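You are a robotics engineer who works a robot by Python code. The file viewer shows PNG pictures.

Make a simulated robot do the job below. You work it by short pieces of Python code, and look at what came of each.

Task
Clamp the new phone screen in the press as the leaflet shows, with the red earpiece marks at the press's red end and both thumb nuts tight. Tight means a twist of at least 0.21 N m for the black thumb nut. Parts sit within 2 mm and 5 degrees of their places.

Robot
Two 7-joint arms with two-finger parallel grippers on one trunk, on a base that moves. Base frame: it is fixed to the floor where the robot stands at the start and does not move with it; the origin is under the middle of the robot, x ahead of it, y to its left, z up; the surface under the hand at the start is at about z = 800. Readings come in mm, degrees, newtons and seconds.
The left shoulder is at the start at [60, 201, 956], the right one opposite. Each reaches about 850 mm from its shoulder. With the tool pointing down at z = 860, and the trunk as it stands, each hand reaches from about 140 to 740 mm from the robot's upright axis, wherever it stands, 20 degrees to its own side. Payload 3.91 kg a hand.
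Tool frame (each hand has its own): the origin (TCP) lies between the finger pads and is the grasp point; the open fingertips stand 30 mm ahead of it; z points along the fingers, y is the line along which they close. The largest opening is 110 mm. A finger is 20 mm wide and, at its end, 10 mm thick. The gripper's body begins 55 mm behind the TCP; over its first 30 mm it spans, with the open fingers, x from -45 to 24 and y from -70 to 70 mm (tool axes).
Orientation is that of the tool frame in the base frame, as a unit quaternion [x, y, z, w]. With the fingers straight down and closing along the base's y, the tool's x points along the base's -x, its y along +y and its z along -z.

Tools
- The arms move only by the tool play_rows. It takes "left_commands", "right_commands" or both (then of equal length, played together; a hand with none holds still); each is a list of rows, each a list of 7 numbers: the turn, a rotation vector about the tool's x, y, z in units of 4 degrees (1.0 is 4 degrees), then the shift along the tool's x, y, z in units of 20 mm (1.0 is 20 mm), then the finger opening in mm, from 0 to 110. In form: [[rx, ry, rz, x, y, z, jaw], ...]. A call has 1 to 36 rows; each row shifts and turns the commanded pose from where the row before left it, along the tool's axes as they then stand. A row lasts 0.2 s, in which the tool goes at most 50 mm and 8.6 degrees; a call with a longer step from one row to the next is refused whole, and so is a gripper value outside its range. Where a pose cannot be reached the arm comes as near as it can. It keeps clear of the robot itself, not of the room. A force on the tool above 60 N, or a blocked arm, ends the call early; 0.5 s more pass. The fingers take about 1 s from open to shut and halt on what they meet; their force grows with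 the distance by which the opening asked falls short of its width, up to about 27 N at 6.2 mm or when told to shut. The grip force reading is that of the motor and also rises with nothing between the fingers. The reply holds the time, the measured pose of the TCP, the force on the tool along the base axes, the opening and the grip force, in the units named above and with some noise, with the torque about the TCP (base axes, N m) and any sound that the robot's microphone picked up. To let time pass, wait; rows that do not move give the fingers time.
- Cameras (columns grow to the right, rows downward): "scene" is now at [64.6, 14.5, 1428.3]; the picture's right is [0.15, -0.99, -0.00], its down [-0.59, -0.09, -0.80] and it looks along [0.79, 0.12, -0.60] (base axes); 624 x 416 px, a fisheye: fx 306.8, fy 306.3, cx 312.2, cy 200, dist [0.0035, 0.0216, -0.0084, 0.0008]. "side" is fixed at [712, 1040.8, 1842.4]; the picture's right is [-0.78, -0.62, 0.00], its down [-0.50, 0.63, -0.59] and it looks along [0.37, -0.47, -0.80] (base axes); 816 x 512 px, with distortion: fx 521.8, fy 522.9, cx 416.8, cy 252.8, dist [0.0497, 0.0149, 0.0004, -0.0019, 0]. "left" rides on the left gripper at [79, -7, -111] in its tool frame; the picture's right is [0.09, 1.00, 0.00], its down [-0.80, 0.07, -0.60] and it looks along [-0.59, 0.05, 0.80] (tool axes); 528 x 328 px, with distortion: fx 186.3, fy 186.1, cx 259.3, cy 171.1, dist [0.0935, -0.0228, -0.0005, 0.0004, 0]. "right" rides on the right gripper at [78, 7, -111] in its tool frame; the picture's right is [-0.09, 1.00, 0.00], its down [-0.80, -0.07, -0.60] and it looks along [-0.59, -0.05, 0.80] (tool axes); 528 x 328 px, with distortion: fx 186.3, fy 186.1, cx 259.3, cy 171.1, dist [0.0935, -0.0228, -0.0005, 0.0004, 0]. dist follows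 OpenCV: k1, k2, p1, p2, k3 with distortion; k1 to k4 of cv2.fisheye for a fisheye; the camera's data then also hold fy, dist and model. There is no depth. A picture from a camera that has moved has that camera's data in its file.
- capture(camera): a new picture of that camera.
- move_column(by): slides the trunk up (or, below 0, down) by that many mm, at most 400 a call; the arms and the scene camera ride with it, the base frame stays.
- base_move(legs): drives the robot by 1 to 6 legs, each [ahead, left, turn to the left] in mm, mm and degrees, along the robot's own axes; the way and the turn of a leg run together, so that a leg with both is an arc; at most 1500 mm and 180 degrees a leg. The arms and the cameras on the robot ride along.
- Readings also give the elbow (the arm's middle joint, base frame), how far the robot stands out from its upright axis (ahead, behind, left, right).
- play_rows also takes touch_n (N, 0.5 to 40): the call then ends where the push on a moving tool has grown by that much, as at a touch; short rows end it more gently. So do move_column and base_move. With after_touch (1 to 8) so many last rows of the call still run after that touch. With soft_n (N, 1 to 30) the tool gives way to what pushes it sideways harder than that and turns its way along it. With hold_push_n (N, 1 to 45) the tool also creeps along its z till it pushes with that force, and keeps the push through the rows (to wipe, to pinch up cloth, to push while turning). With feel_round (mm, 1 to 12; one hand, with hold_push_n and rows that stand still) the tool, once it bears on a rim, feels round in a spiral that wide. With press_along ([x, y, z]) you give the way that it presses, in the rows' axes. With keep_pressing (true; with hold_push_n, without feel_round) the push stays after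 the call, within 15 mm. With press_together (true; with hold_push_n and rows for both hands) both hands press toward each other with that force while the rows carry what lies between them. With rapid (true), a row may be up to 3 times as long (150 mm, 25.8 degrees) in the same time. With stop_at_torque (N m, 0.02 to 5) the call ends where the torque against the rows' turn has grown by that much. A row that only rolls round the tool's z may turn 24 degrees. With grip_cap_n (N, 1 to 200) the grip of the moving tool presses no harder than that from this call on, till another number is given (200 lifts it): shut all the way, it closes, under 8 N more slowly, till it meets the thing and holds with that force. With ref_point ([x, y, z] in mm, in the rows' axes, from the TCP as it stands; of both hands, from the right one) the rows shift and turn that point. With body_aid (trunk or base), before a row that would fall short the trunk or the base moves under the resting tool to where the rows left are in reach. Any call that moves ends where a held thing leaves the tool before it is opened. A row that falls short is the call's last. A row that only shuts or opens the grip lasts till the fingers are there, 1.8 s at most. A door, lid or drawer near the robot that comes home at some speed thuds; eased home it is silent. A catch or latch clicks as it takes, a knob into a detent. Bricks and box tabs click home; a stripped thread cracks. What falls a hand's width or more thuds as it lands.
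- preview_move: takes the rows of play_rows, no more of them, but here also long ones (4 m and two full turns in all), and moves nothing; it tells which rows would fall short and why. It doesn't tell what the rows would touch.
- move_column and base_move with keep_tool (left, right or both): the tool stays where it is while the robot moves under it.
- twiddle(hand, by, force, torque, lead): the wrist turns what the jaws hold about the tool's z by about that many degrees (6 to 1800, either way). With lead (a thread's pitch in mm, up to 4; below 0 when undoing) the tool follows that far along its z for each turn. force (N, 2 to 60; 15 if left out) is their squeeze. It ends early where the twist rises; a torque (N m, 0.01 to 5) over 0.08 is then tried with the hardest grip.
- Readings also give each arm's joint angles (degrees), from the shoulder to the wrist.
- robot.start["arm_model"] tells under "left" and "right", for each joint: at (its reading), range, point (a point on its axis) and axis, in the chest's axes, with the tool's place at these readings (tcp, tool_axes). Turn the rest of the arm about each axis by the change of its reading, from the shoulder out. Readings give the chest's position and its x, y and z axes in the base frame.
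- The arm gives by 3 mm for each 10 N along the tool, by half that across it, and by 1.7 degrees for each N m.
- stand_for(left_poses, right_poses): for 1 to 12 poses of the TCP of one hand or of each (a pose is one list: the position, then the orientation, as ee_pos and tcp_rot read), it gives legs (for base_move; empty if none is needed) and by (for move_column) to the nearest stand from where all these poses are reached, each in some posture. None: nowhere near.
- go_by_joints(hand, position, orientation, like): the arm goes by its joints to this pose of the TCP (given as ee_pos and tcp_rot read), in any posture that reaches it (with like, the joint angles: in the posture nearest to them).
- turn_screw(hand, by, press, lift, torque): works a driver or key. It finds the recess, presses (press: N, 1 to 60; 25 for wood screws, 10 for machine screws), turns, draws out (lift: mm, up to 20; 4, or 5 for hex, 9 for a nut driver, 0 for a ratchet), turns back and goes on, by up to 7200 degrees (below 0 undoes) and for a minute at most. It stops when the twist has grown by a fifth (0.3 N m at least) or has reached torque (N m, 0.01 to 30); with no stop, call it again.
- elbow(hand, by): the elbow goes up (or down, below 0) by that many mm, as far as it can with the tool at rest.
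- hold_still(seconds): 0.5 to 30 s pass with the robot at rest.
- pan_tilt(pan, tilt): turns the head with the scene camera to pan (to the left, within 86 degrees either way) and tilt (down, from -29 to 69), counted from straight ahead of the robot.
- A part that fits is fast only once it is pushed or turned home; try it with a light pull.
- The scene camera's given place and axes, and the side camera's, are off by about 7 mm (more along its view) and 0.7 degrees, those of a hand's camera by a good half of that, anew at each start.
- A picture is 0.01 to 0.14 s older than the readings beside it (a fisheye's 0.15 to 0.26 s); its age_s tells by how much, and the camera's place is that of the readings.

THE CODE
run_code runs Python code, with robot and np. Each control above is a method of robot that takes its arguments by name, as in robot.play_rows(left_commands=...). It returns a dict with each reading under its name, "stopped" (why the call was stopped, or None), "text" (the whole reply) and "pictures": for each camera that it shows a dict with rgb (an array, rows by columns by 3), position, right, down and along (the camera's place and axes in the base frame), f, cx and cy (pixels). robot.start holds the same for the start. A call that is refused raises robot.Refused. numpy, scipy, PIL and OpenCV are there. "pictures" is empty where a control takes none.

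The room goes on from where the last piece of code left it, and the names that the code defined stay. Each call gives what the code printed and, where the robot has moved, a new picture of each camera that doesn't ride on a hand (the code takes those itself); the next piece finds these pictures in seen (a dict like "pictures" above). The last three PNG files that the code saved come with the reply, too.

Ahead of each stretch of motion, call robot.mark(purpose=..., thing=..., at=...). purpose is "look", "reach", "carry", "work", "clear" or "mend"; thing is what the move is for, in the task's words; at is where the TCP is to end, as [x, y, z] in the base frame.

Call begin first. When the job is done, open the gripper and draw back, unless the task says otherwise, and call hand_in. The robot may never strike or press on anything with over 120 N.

Request:
begin()

```text
The code runs in /workdir/runs/start0.
clock: 0.0
left_ee_pos: [434.0, 217.6, 989.8]
left_tcp_rot: [0.0, 1.0, 0.0, -0.001]
left_contact_force: [0.3, 0.4, -0.3]
left_torque: [-0.05, 0.02, 0.01]
left_gripper_width: 110.2
left_grasp_force: 0.0
left_joint angles: [-10.2, 14.0, 0.0, 94.2, -20.3, 76.3, 15.9]
left_elbow: [139.0, 302.0, 1271.4]
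right_ee_pos: [406.2, -182.4, 1037.1]
right_tcp_rot: [-0.001, 1.0, 0.0, -0.001]
right_contact_force: [0.1, -0.2, 0.4]
right_torque: [-0.02, 0.01, -0.01]
right_gripper_width: 109.8
right_grasp_force: 0.0
right_joint angles: [-13.2, 10.1, 6.3, 92.8, -20.1, 84.4, 22.7]
right_elbow: [116.6, -302.0, 1271.9]
trunk travel left (down, up): [-400.0, 190.0]
robot x, y, heading: [-1.3, 2.9, 0.1]
stands out: [480.0, 287.0, 368.0, 375.0]
chest position: [1.2, -0.8, 954.8]
chest axes: [[1.0, 0.0, -0.0015], [0.0, 1.0, -0.0001], [0.0015, 0.0001, 1.0]]
head pan, tilt: [8.9, 36.9]
at 0 s; pictures: scene, side
```

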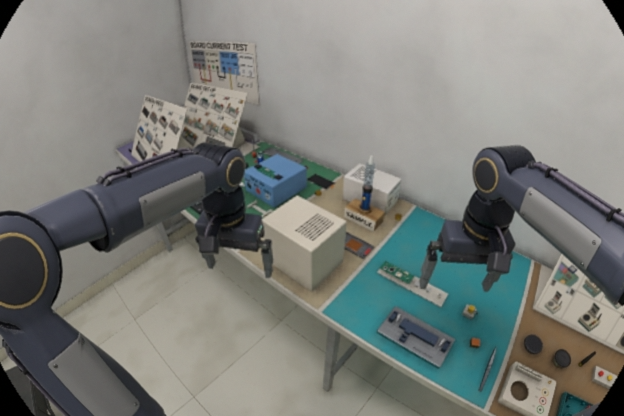

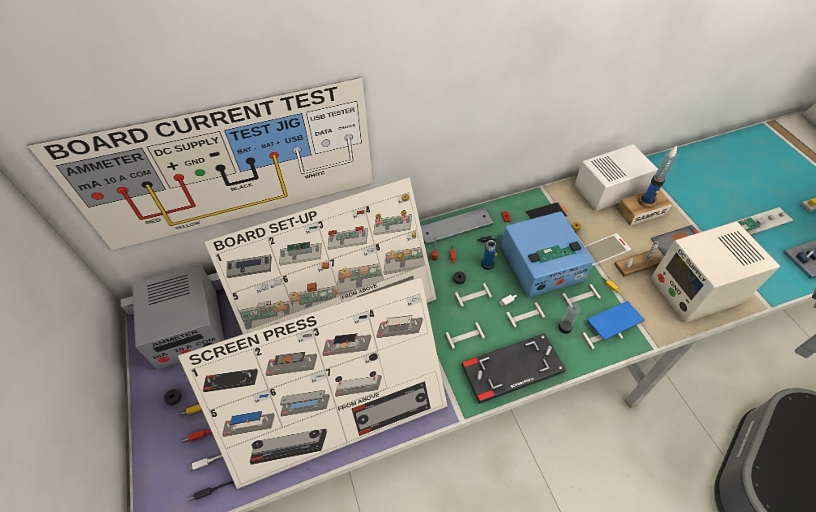

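```python
from PIL import Image
import cv2, os
print(robot.start.keys())
print(robot.start['text'] if 'text' in robot.start else '')
P=robot.start['pictures']
for k,v in P.items():
    print(k,{a:(b if a!='rgb' else b.shape) for a,b in v.items()})
def crop(img,box,s,name):
    im=Image.fromarray(img).crop(box); im=im.resize((int(im.width*s),int(im.height*s)),Image.LANCZOS); im.save(name)
crop(P['side']['rgb'],(170,260,470,500),4.5,'a.png')
crop(P['side']['rgb'],(410,180,720,420),4.5,'b.png')
print(robot.start['arm_model'])
```

```text
dict_keys(['stopped', 'text', 'clock', 'left_ee_pos', 'left_tcp_rot', 'left_contact_force', 'left_torque', 'left_gripper_width', 'left_grasp_force', 'left_joint angles', 'left_elbow', 'right_ee_pos', 'right_tcp_rot', 'right_contact_force', 'right_torque', 'right_gripper_width', 'right_grasp_force', 'right_joint angles', 'right_elbow', 'trunk travel left (down, up)', 'robot x, y, heading', 'stands out', 'chest position', 'chest axes', 'head pan, tilt', 'pictures', 'arm_model'])
clock: 0.0
left_ee_pos: [434.0, 217.6, 989.8]
left_tcp_rot: [0.0, 1.0, 0.0, -0.001]
left_contact_force: [0.3, 0.4, -0.3]
left_torque: [-0.05, 0.02, 0.01]
left_gripper_width: 110.2
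left_grasp_force: 0.0
left_joint angles: [-10.2, 14.0, 0.0, 94.2, -20.3, 76.3, 15.9]
left_elbow: [139.0, 302.0, 1271.4]
right_ee_pos: [406.2, -182.4, 1037.1]
right_tcp_rot: [-0.001, 1.0, 0.0, -0.001]
right_contact_force: [0.1, -0.2, 0.4]
right_torque: [-0.02, 0.01, -0.01]
right_gripper_width: 109.8
right_grasp_force: 0.0
right_joint angles: [-13.2, 10.1, 6.3, 92.8, -20.1, 84.4, 22.7]
right_elbow: [116.6, -302.0, 1271.9]
trunk travel left (down, up): [-400.0, 190.0]
robot x, y, heading: [-1.3, 2.9, 0.1]
stands out: [480.0, 287.0, 368.0, 375.0]
chest position: [1.2, -0.8, 954.8]
chest axes: [[1.0, 0.0, -0.0015], [0.0, 1.0, -0.0001], [0.0015, 0.0001, 1.0]]
head pan, tilt: [8.9, 36.9]
scene {'position': array([  64.6,   14.5, 1428.3]), 'right': array([ 1.543e-01, -9.880e-01, -2.000e-04]), 'down': array([-0.5946, -0.0927, -0.7986]), 'along': array([ 0.7891,  0.1233, -0.6018]), 'f': 306.8, 'cx': 312.2, 'cy': 200.0, 'fy': 306.3, 'dist': array([ 0.0035,  0.0216, -0.0084,  0.0008]), 'model': 'fisheye', 'age_s': 0.179, 'rgb': (416, 624, 3)}
right {'position': array([ 327.7, -176.2, 1148.8]), 'right': array([ 8.830e-02,  9.961e-01, -8.000e-04]), 'down': array([ 0.8013, -0.0706,  0.5941]), 'along': array([ 0.5917, -0.0531, -0.8044]), 'f': 186.3, 'cx': 259.3, 'cy': 171.1, 'fy': 186.1, 'dist': array([ 0.0935, -0.0228, -0.0005,  0.0004,  0.    ]), 'model': 'radial', 'age_s': 0.04, 'rgb': (328, 528, 3)}
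left {'position': array([ 355.3,  209.5, 1100.2]), 'right': array([-8.840e-02,  9.961e-01,  9.000e-04]), 'down': array([0.8025, 0.0706, 0.5925]), 'along': array([ 0.5901,  0.0531, -0.8056]), 'f': 186.3, 'cx': 259.3, 'cy': 171.1, 'fy': 186.1, 'dist': array([ 0.0935, -0.0228, -0.0005,  0.0004,  0.    ]), 'model': 'radial', 'age_s': 0.035, 'rgb': (328, 528, 3)}
side {'position': array([ 712. , 1040.8, 1842.4]), 'right': array([-0.7831, -0.6219,  0.    ]), 'down': array([-0.4999,  0.6295, -0.5948]), 'along': array([ 0.3699, -0.4658, -0.8039]), 'f': 521.8, 'cx': 416.8, 'cy': 252.8, 'fy': 522.9, 'dist': array([ 0.0497,  0.0149,  0.0004, -0.0019,  0.    ]), 'model': 'radial', 'age_s': 0.056, 'rgb': (512, 816, 3)}
{'left': {'at': [-10.18, 14.04, 0.03, 94.23, -20.34, 76.28, 15.86], 'range': [[-129.0, 129.0], [-84.0, 118.0], [-147.0, 147.0], [2.0, 152.0], [-164.0, 164.0], [-115.0, 115.0], [-172.0, 172.0]], 'point': [[58.8, 146.2, -150.9], [58.6, 201.4, 0.3], [82.6, 231.0, 94.3], [138.8, 300.2, 313.4], [232.1, 273.7, 290.0], [430.5, 217.3, 240.0], [430.6, 217.3, 170.0]], 'axis': [[-0.0014, 0.3429, 0.9394], [0.1772, 0.9246, -0.3372], [-0.2374, -0.2923, -0.9264], [0.1777, 0.9245, -0.3373], [-0.935, 0.2655, 0.2353], [0.2733, 0.9619, 0.0005], [-0.002, 0.0, 1.0]], 'slides': [False, False, False, False, False, False, False], 'tcp': [430.9, 217.3, 35.0], 'tool_axes': [[-1.0, 0.0, -0.002], [0.0, 1.0, 0.0], [0.002, 0.0, -1.0]]}, 'right': {'at': [-13.17, 10.13, 6.3, 92.75, -20.07, 84.45, 22.67], 'range': [[-129.0, 129.0], [-84.0, 118.0], [-147.0, 147.0], [2.0, 152.0], [-164.0, 164.0], [-115.0, 115.0], [-172.0, 172.0]], 'point': [[58.8, -146.3, -150.9], [58.6, -201.5, 0.3], [75.8, -231.9, 95.5], [116.0, -302.8, 317.6], [207.7, -264.5, 308.1], [402.6, -183.1, 288.0], [402.7, -183.1, 218.0]], 'axis':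 [[0.0014, 0.343, -0.9394], [-0.2284, 0.9146, 0.3336], [0.1699, -0.2999, 0.9387], [-0.3322, 0.8794, 0.3411], [0.9186, 0.3838, -0.0948], [-0.3856, 0.9227, -0.0006], [0.0021, 0.0002, -1.0]], 'slides': [False, False, False, False, False, False, False], 'tcp': [403.0, -183.1, 83.0], 'tool_axes': [[-1.0, -0.0002, -0.0021], [-0.0002, 1.0, 0.0002], [0.0021, 0.0002, -1.0]]}}
at 0 s; pictures: a.png, b.png
```

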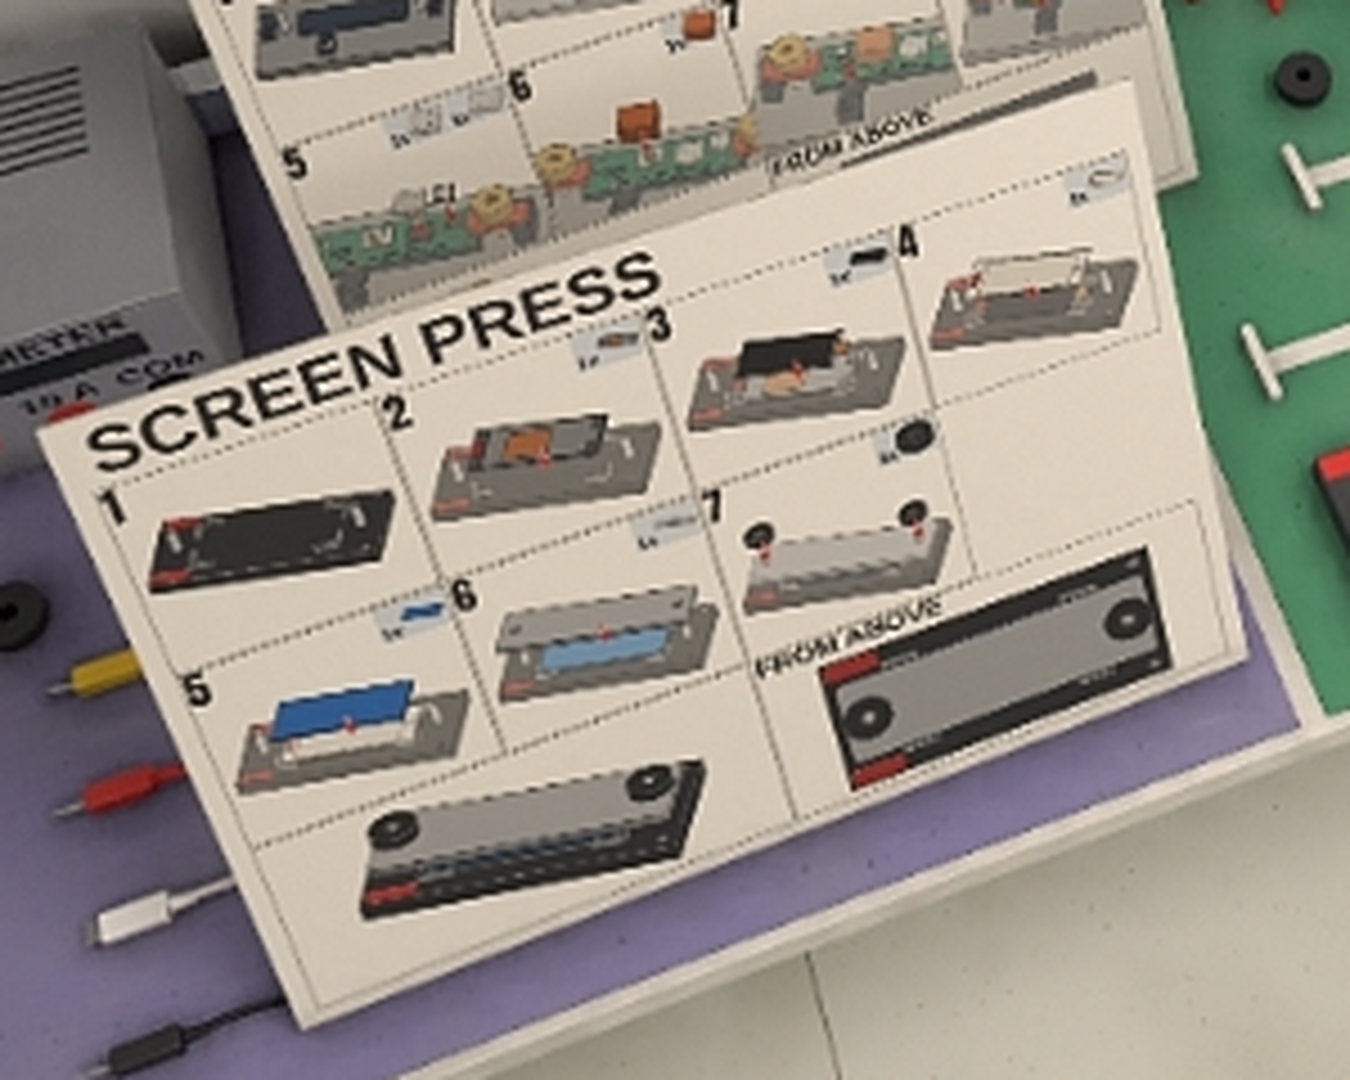

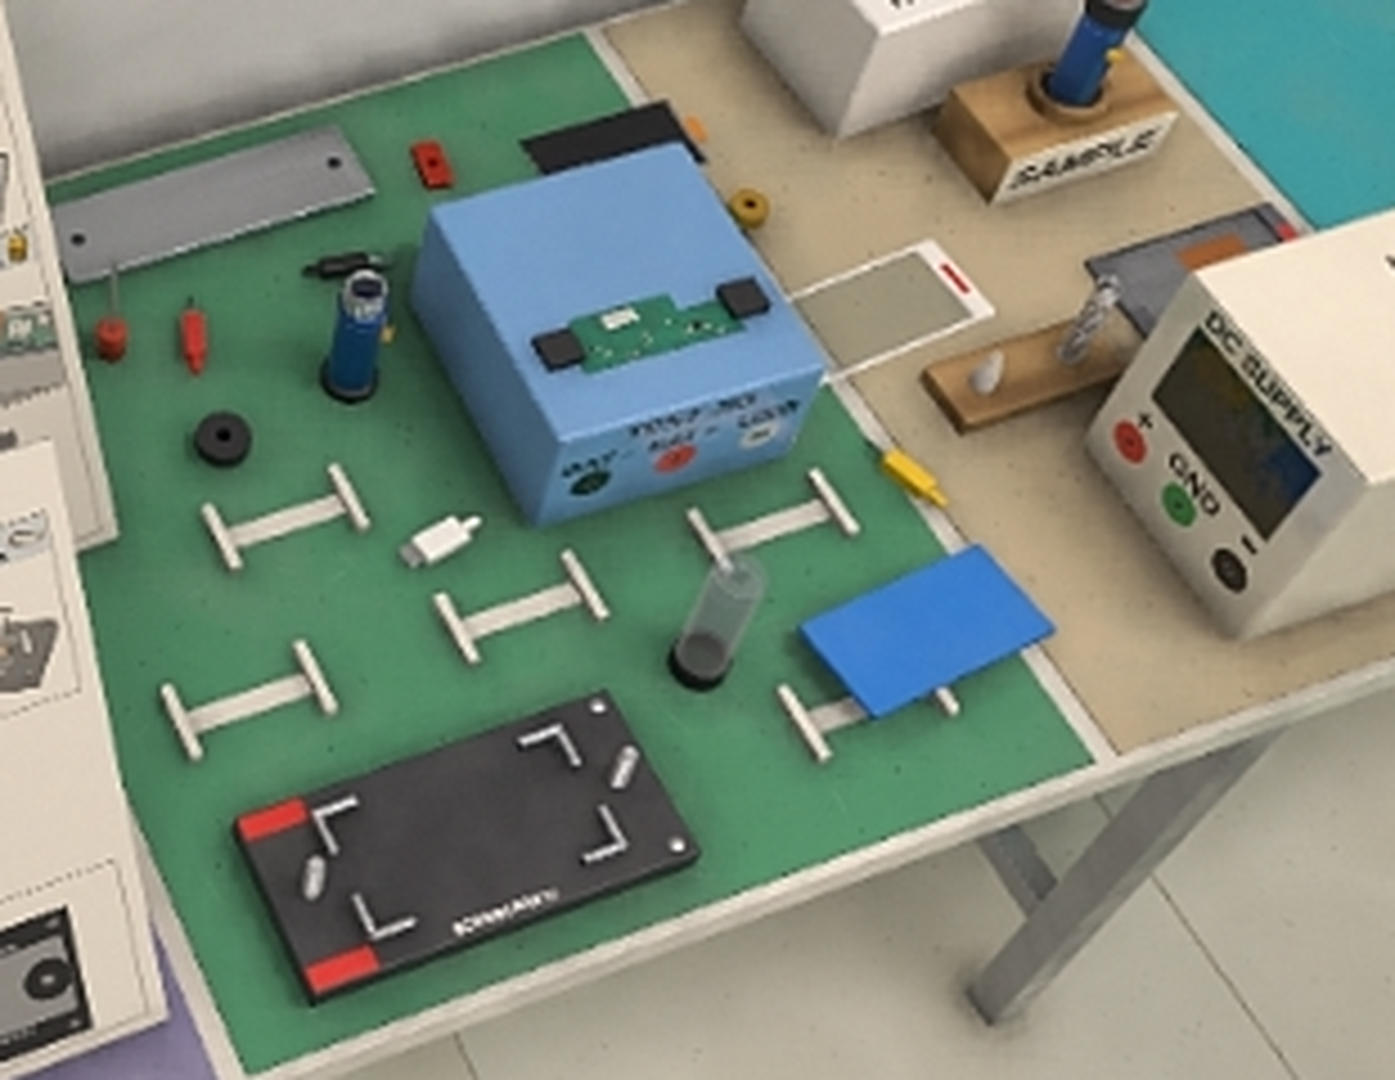

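```python
from scipy.spatial.transform import Rotation as R
np.set_printoptions(precision=1,suppress=True,linewidth=150)
def Kof(c): return np.array([[c['f'],0,c['cx']],[0,c.get('fy',c['f']),c['cy']],[0,0,1.]])
def Rof(c): return np.stack([c['right'],c['down'],c['along']],1)
def ray(c,uv):
    uv=np.array(uv,float).reshape(-1,1,2)
    if c.get('model')=='fisheye': n=cv2.fisheye.undistortPoints(uv,Kof(c),np.array(c['dist'],float))
    else: n=cv2.undistortPointsIter(uv,Kof(c),np.array(c['dist'],float),None,None,(3,100,1e-9))
    n=n.reshape(-1,2); d=np.c_[n,np.ones(len(n))]@Rof(c).T
    return d/np.linalg.norm(d,axis=1,keepdims=True)
def onz(c,uv,z):
    d=ray(c,uv); p=np.array(c['position'],float); t=(z-p[2])/d[:,2]
    o=p+d*t[:,None]
    return o[0] if len(o)==1 else o
def proj(c,X):
    X=np.array(X,float).reshape(-1,3); Xc=(X-c['position'])@Rof(c)
    if c.get('model')=='fisheye':
        a=np.hypot(Xc[:,0],Xc[:,1]); th=np.arctan2(a,Xc[:,2]); k=c['dist']
        td=th*(1+k[0]*th**2+k[1]*th**4+k[2]*th**6+k[3]*th**8); s=td/np.maximum(a,1e-9)
        return np.c_[c['f']*Xc[:,0]*s+c['cx'],c['fy']*Xc[:,1]*s+c['cy']]
    uv,_=cv2.projectPoints(Xc.reshape(-1,1,3),np.zeros(3),np.zeros(3),Kof(c),np.array(c['dist'],float))
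    return uv.reshape(-1,2)
def tri(obs):
    A=np.zeros((3,3));b=np.zeros(3);L=[]
    for c,uv in obs:
        d=ray(c,uv)[0];p=np.array(c['position'],float);M=np.eye(3)-np.outer(d,d);A+=M;b+=M@p;L.append((M,p))
    X=np.linalg.solve(A,b); return X,[round(float(np.linalg.norm(M@(X-p))),1) for M,p in L]
def ortho(c,x0,x1,y0,y1,z,s=2,name=None,ang=0,org=(0,0),grid=50):
    # local frame (u ahead, v left) turned by ang about org; picture: up = +u, left = +v
    us=np.arange(x1,x0,-1/s); vs=np.arange(y1,y0,-1/s)
    V,U=np.meshgrid(vs,us); ca,sa=np.cos(np.radians(ang)),np.sin(np.radians(ang))
    X=np.stack([org[0]+ca*U-sa*V,org[1]+sa*U+ca*V,np.full(U.shape,float(z))],-1).reshape(-1,3)
    uv=proj(c,X).astype(np.float32).reshape(*U.shape,2)
    Xc=((X-c['position'])@Rof(c)).reshape(*U.shape,3)
    bad=(Xc[...,2]<=0.3*np.hypot(Xc[...,0],Xc[...,1])) if c.get('model')=='fisheye' else (Xc[...,2]<=0.52*np.hypot(Xc[...,0],Xc[...,1]))
    uv[bad]=-10
    im=cv2.remap(np.ascontiguousarray(c['rgb']),uv[...,0],uv[...,1],cv2.INTER_CUBIC)
    if grid:
        for u in np.arange(np.ceil(x0/grid)*grid,x1,grid):
            r=int(round((x1-u)*s)); cv2.line(im,(0,r),(12,r),(255,255,0),1); cv2.putText(im,str(int(u)),(14,r+4),0,0.45,(255,255,0),1)
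        for v in np.arange(np.ceil(y0/grid)*grid,y1,grid):
            q=int(round((y1-v)*s)); cv2.line(im,(q,0),(q,12),(255,255,0),1); cv2.putText(im,str(int(v)),(q-14,26),0,0.45,(255,255,0),1)
            for u in np.arange(np.ceil(x0/grid)*grid,x1,grid):
                cv2.circle(im,(q,int(round((x1-u)*s))),1,(255,255,0),-1)
    if name: Image.fromarray(im).save(name)
    return im
S0=P['side'];C0=P['scene']
ortho(S0,200,1600,-500,1400,800,s=0.8,name='a.png',grid=100)
ortho(C0,200,1600,-500,1400,800,s=0.8,name='b.png',grid=100)
crop(C0['rgb'],(100,80,420,320),4,'c.png')
```

```text
at 0 s; pictures: a.png, b.png, c.png
```

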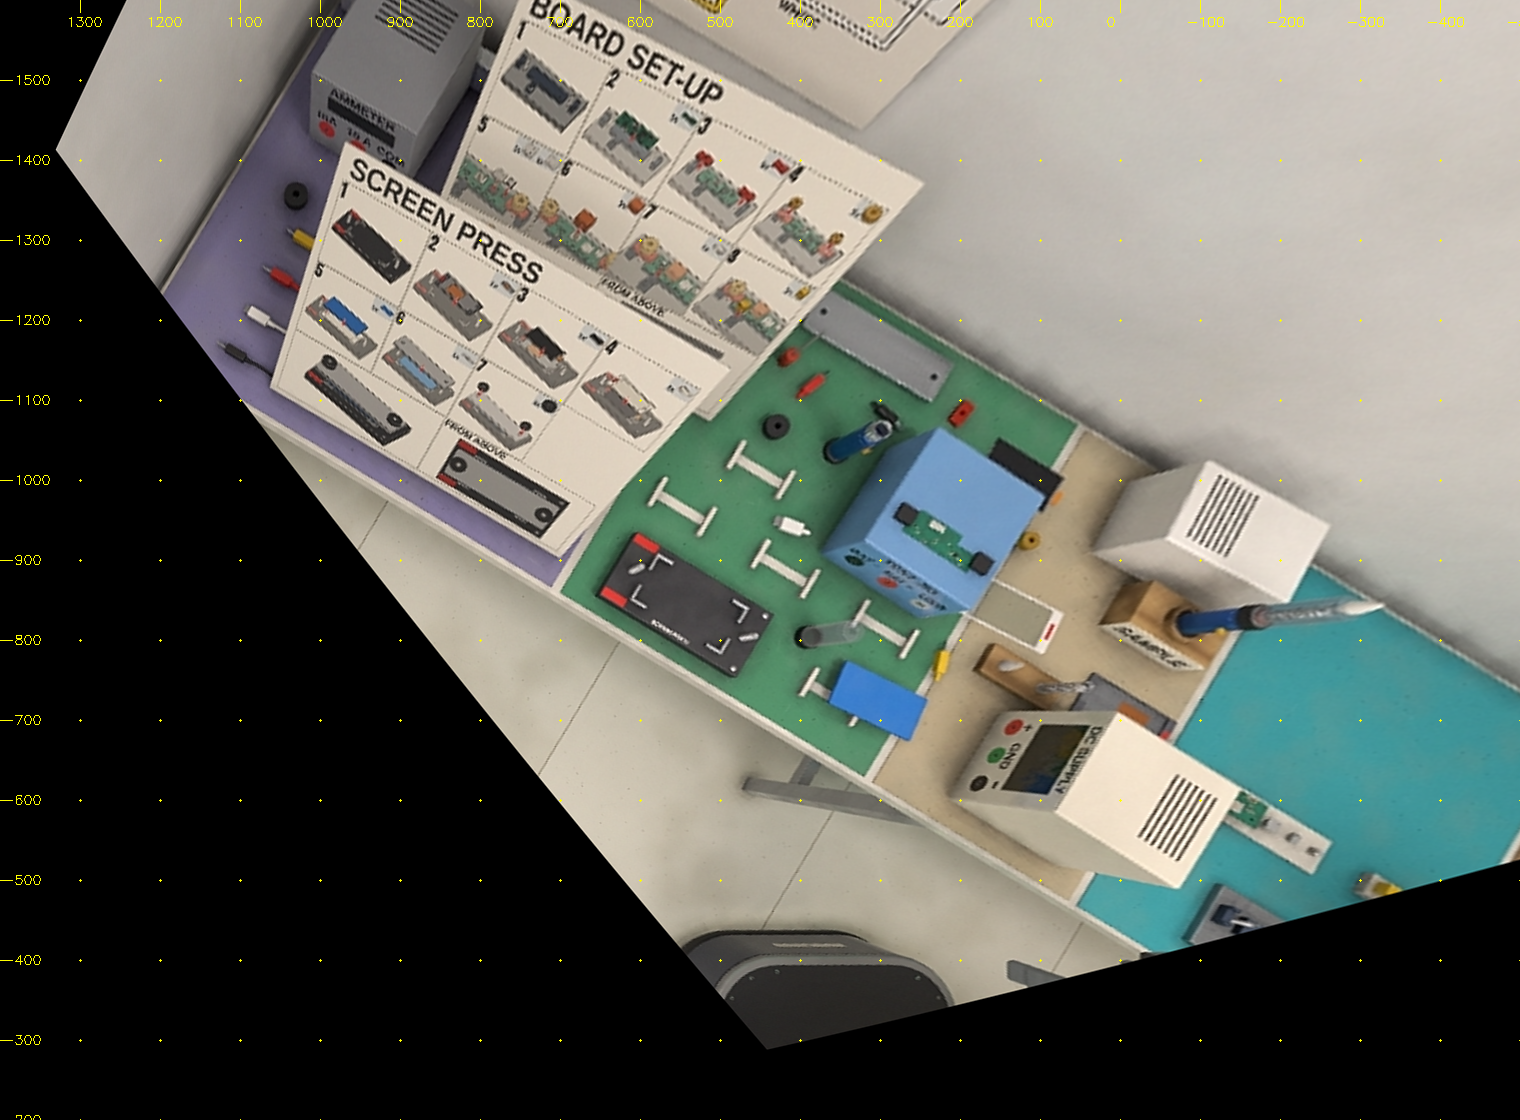

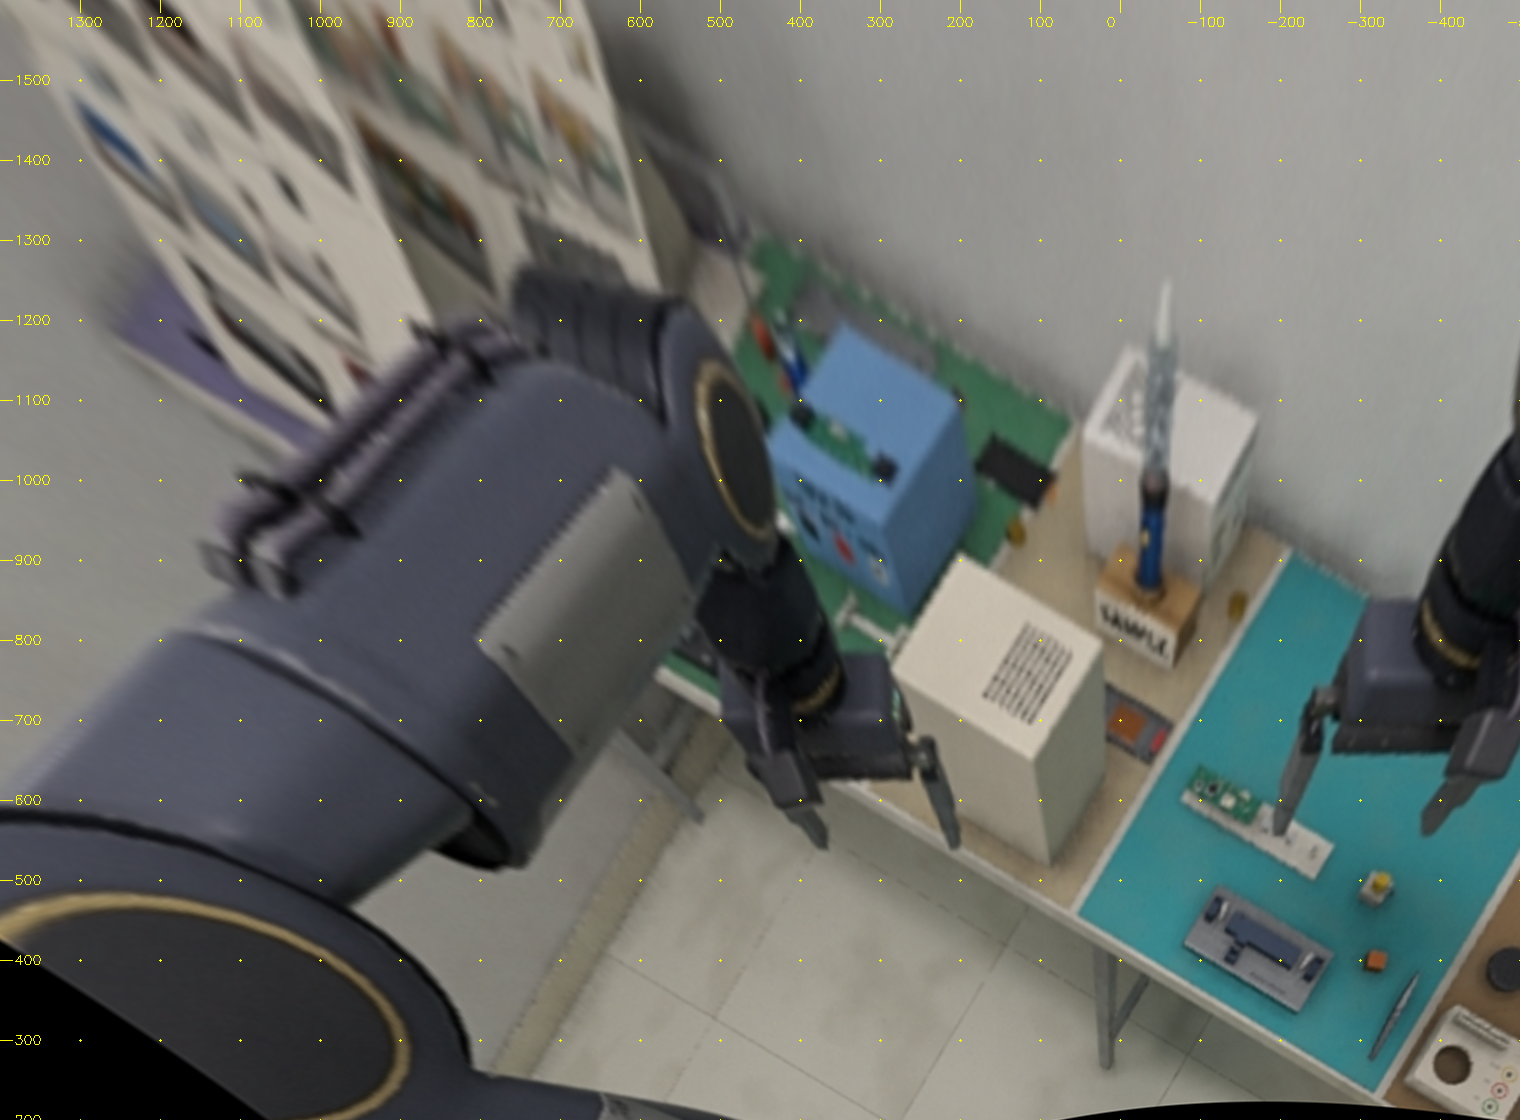

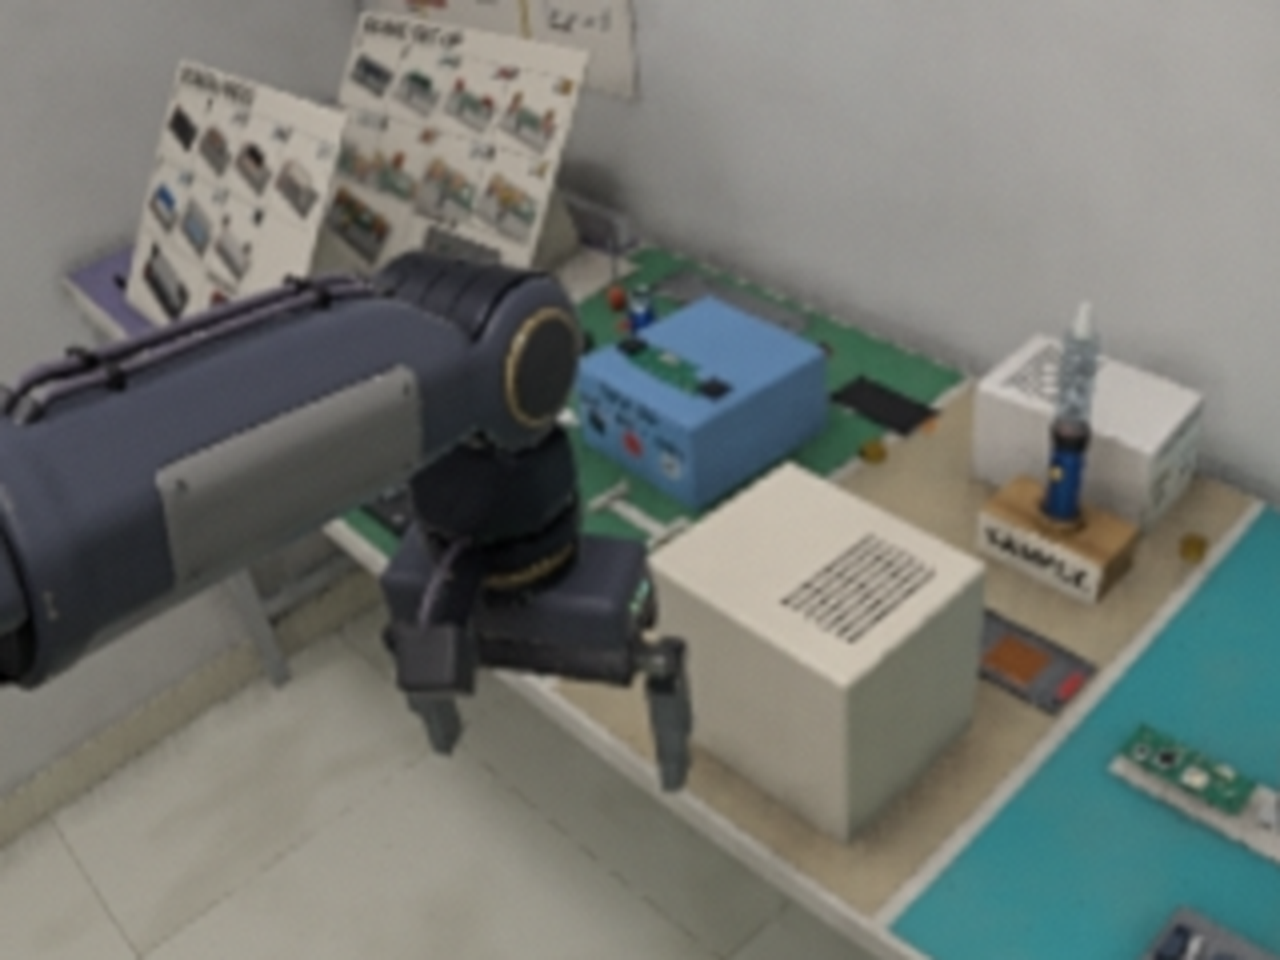

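```python
e1=onz(S0,(460,421),800); e2=onz(S0,(654,350),800); e3=onz(S0,(779,306),800)
print(e1,e2,e3)
for a,b in((e1,e2),(e1,e3)):
    d=a-b; print(np.degrees(np.arctan2(d[1],d[0]))-90)
ANG=-31.5
def toB(X):
    X=np.array(X,float); ca,sa=np.cos(np.radians(ANG)),np.sin(np.radians(ANG))
    o=X.copy(); o[...,0]=ca*X[...,0]+sa*X[...,1]; o[...,1]=-sa*X[...,0]+ca*X[...,1]; return o
def toW(X):
    X=np.array(X,float); ca,sa=np.cos(np.radians(ANG)),np.sin(np.radians(ANG))
    o=X.copy(); o[...,0]=ca*X[...,0]-sa*X[...,1]; o[...,1]=sa*X[...,0]+ca*X[...,1]; return o
ortho(S0,300,950,200,1700,800,s=1.25,name='a.png',grid=50,ang=ANG)
im=np.vstack([P['left']['rgb'],P['right']['rgb']]); Image.fromarray(im).resize((1056,1312),Image.LANCZOS).save('b.png')
crop(C0['rgb'],(400,230,624,416),5,'c.png')
```

```text
[864.4 709.7 800. ] [627.1 321.7 800. ] [457.   43.7 800. ]
-31.454960223798494
-31.455945157245985
at 0 s; pictures: a.png, b.png, c.png
```

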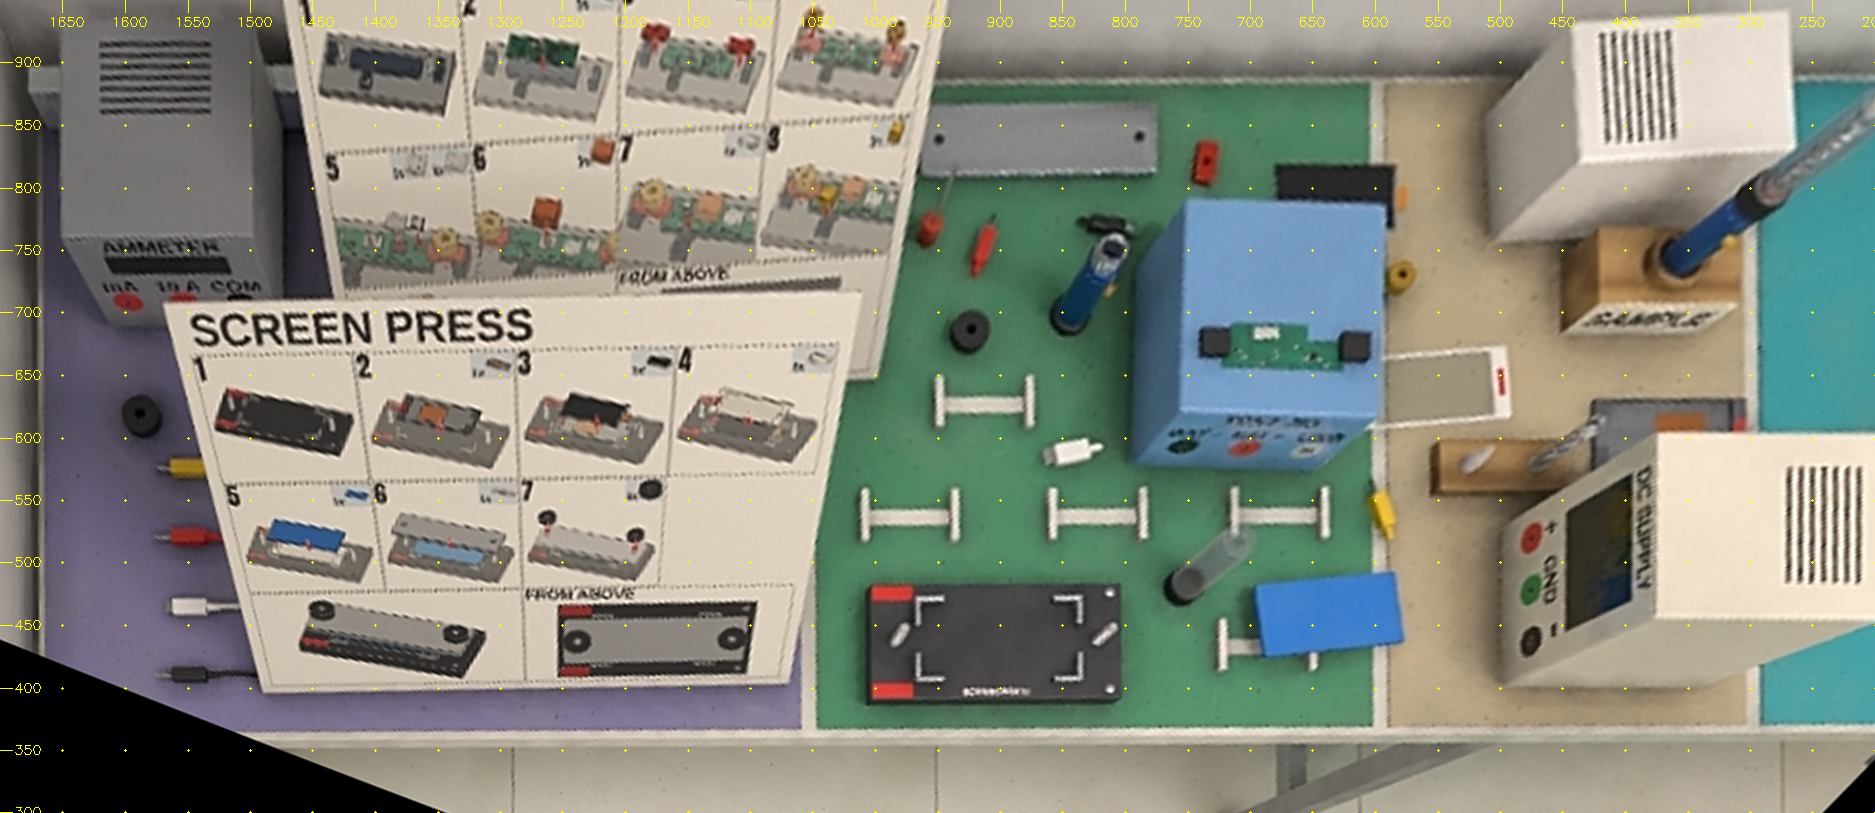

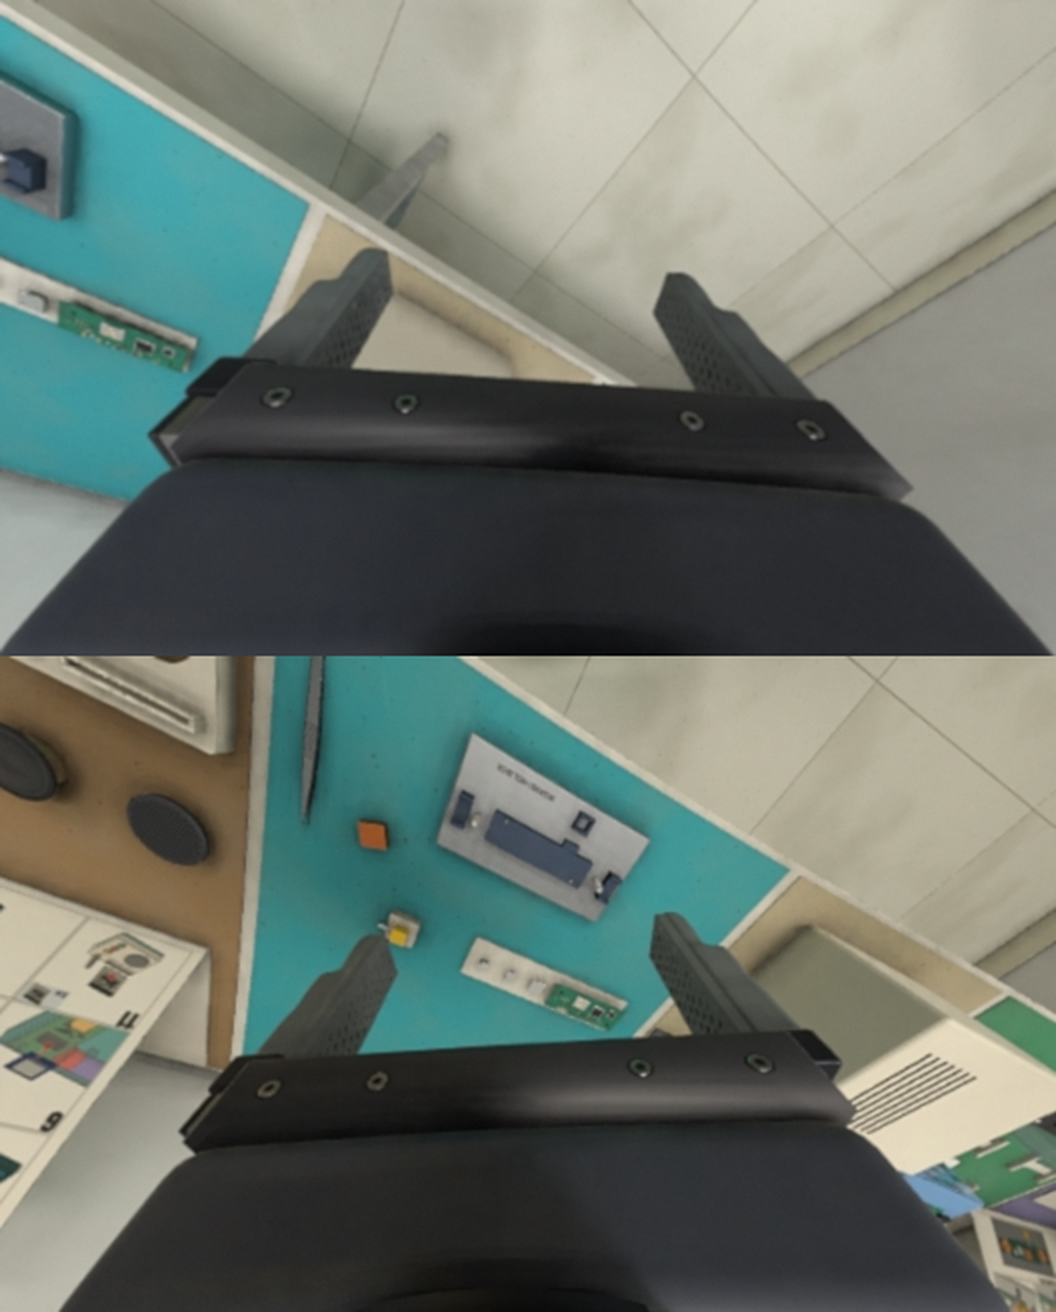

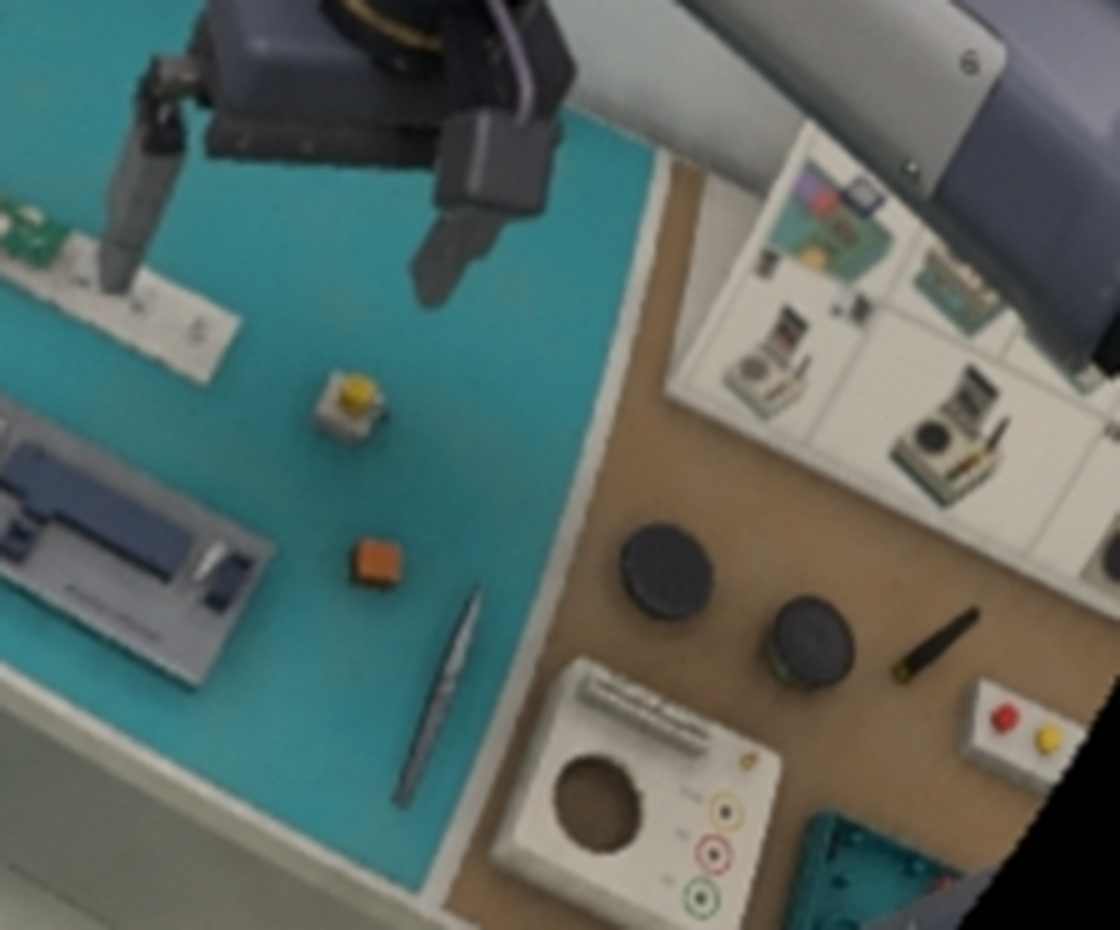

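```python
print('side cam B',toB(S0['position']))
print('leg foot',toB(onz(S0,(630,406),0)), 'scene',toB(onz(C0,(327,389),0)), 'other leg scene',toB(onz(C0,(170,250),0)))
for z in (200,250,300,350): print('base rim',z,onz(S0,[(722,470),(745,420),(775,396),(805,388)],z).round())
for n,a,b in [('dc top FL',(675,238),(262,220)),('dc top back L',(728,216),(298,196)),('dc back R',(779,263),(346,222)),('iron tip',(675,146),(372,155)),('leaf TR',(422,278),(186,108)),('leaf TL',(179,356),(145,95)),('leaf2 TR',(410,178),(247,92)),('poster BR',(373,178),(259,104)),('poster TR',(363,78),(256,42)),('poster TL',(27,144),(187,42)),('jig top FR',(593,262),(273,186))]:
    X,e=tri([(S0,a),(C0,b)]); print(n,toB(X),e)
def quatB(yaw,tilt=None):
    # tool down, tool x = -u for yaw 0; yaw about world z in bench frame
    return (R.from_euler('z',ANG+yaw,degrees=True)*R.from_quat([0,1,0,0]))
def pose(u,v,z,yaw): return list(toW([u,v,z]))+list(quatB(yaw).as_quat())
r=robot.stand_for(right_poses=[pose(603,365,832,90),pose(437,905,845,-90),pose(795,630,832,90),pose(437,905,845,90),pose(638,553,832,90),pose(460,637,840,90)],left_poses=[pose(838,868,832,-90),pose(683,924,835,0),pose(437,905,860,-90)])
print(r['text'])
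```

```text
side cam B [  63.3 1259.4 1842.4]
leg foot [443.9 308.3   0. ] scene [439.8 291.2   0. ] other leg scene [ 433.4 1644.7    0. ]
base rim 200 [[ 273.  151.  200.]
 [ 268.  -41.  200.]
 [ 222. -178.  200.]
 [ 159. -265.  200.]]
base rim 250 [[ 286.  178.  250.]
 [ 282.   -8.  250.]
 [ 237. -141.  250.]
 [ 176. -225.  250.]]
base rim 300 [[ 299.  205.  300.]
 [ 295.   25.  300.]
 [ 252. -104.  300.]
 [ 193. -185.  300.]]
base rim 350 [[ 313.  232.  350.]
 [ 309.   58.  350.]
 [ 267.  -67.  350.]
 [ 209. -145.  350.]]
dc top FL [467.  525.4 945.4] [58.7, 58.7]
dc top back L [ 481.7  440.5 1019.1] [21.8, 21.8]
dc back R [440.3 324.9 968.8] [43.5, 43.5]
iron tip [ 714.8  399.  1026.3] [2.5, 2.5]
leaf TR [ 537.7 1076.3 1075.9] [2.9, 2.9]
leaf TL [ 528.7 1485.8 1075.6] [5.5, 5.5]
leaf2 TR [ 780.4 1012.5 1076. ] [1.3, 1.3]
poster BR [ 885.3 1065.2  987.4] [3.7, 3.7]
poster TR [ 884.3 1064.7 1259.6] [5.5, 5.5]
poster TL [ 861.7 1611.4 1263.4] [7.2, 7.2]
jig top FR [570.2 653.6 885.8] [1.3, 1.3]
legs: [[600.0, 375.0, 0.0]]
by: -100.0
at 0 s; pictures: scene, side
```

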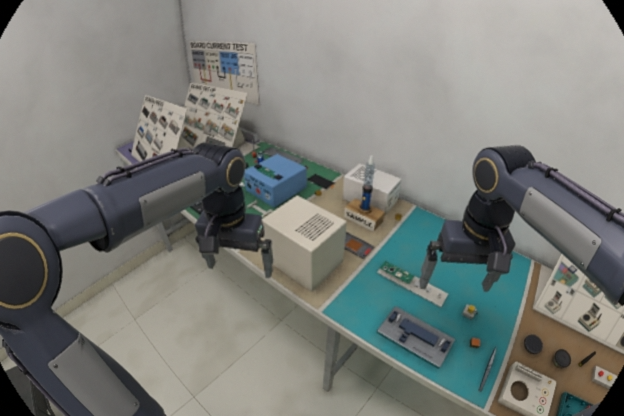

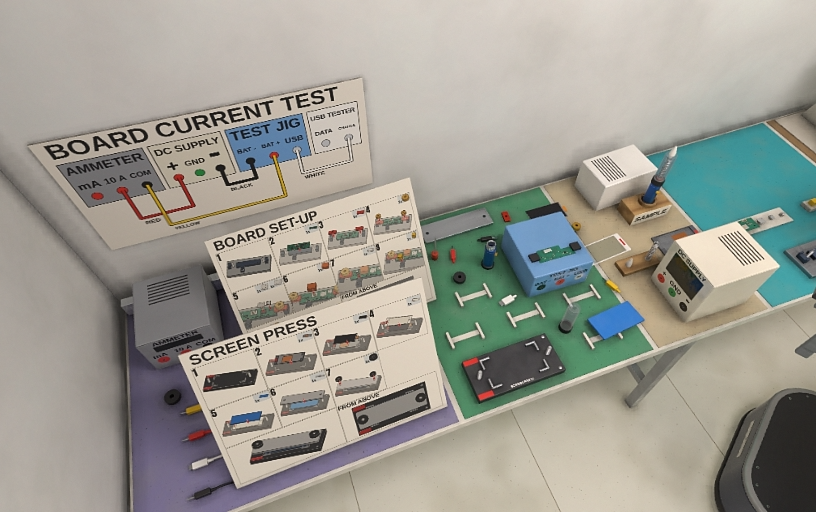

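```python
def cap(cam,n=1):
    cs=[robot.capture(camera=cam)['pictures'][cam] for _ in range(n)]
    c=dict(cs[-1]); 
    if n>1:
        c['rgb']=np.clip(np.mean([x['rgb'].astype(float) for x in cs],0)+.5,0,255).astype(np.uint8)
        for k in('position','right','down','along'): c[k]=np.mean([x[k] for x in cs],0)
    return c
S1=cap('side',8)
src=np.float32([[179,356],[422,278],[447,406],[237,488]]); W,H=1640,1220
M=cv2.getPerspectiveTransform(src,np.float32([[0,0],[W,0],[W,H],[0,H]]))
im=cv2.warpPerspective(S1['rgb'],M,(W,H),flags=cv2.INTER_LANCZOS4)
Image.fromarray(im[150:850]).save('a.png')
ortho(S1,350,900,280,1080,800,s=2.2,name='b.png',grid=50,ang=ANG)
```

```text
at 0 s; pictures: a.png, b.png
```

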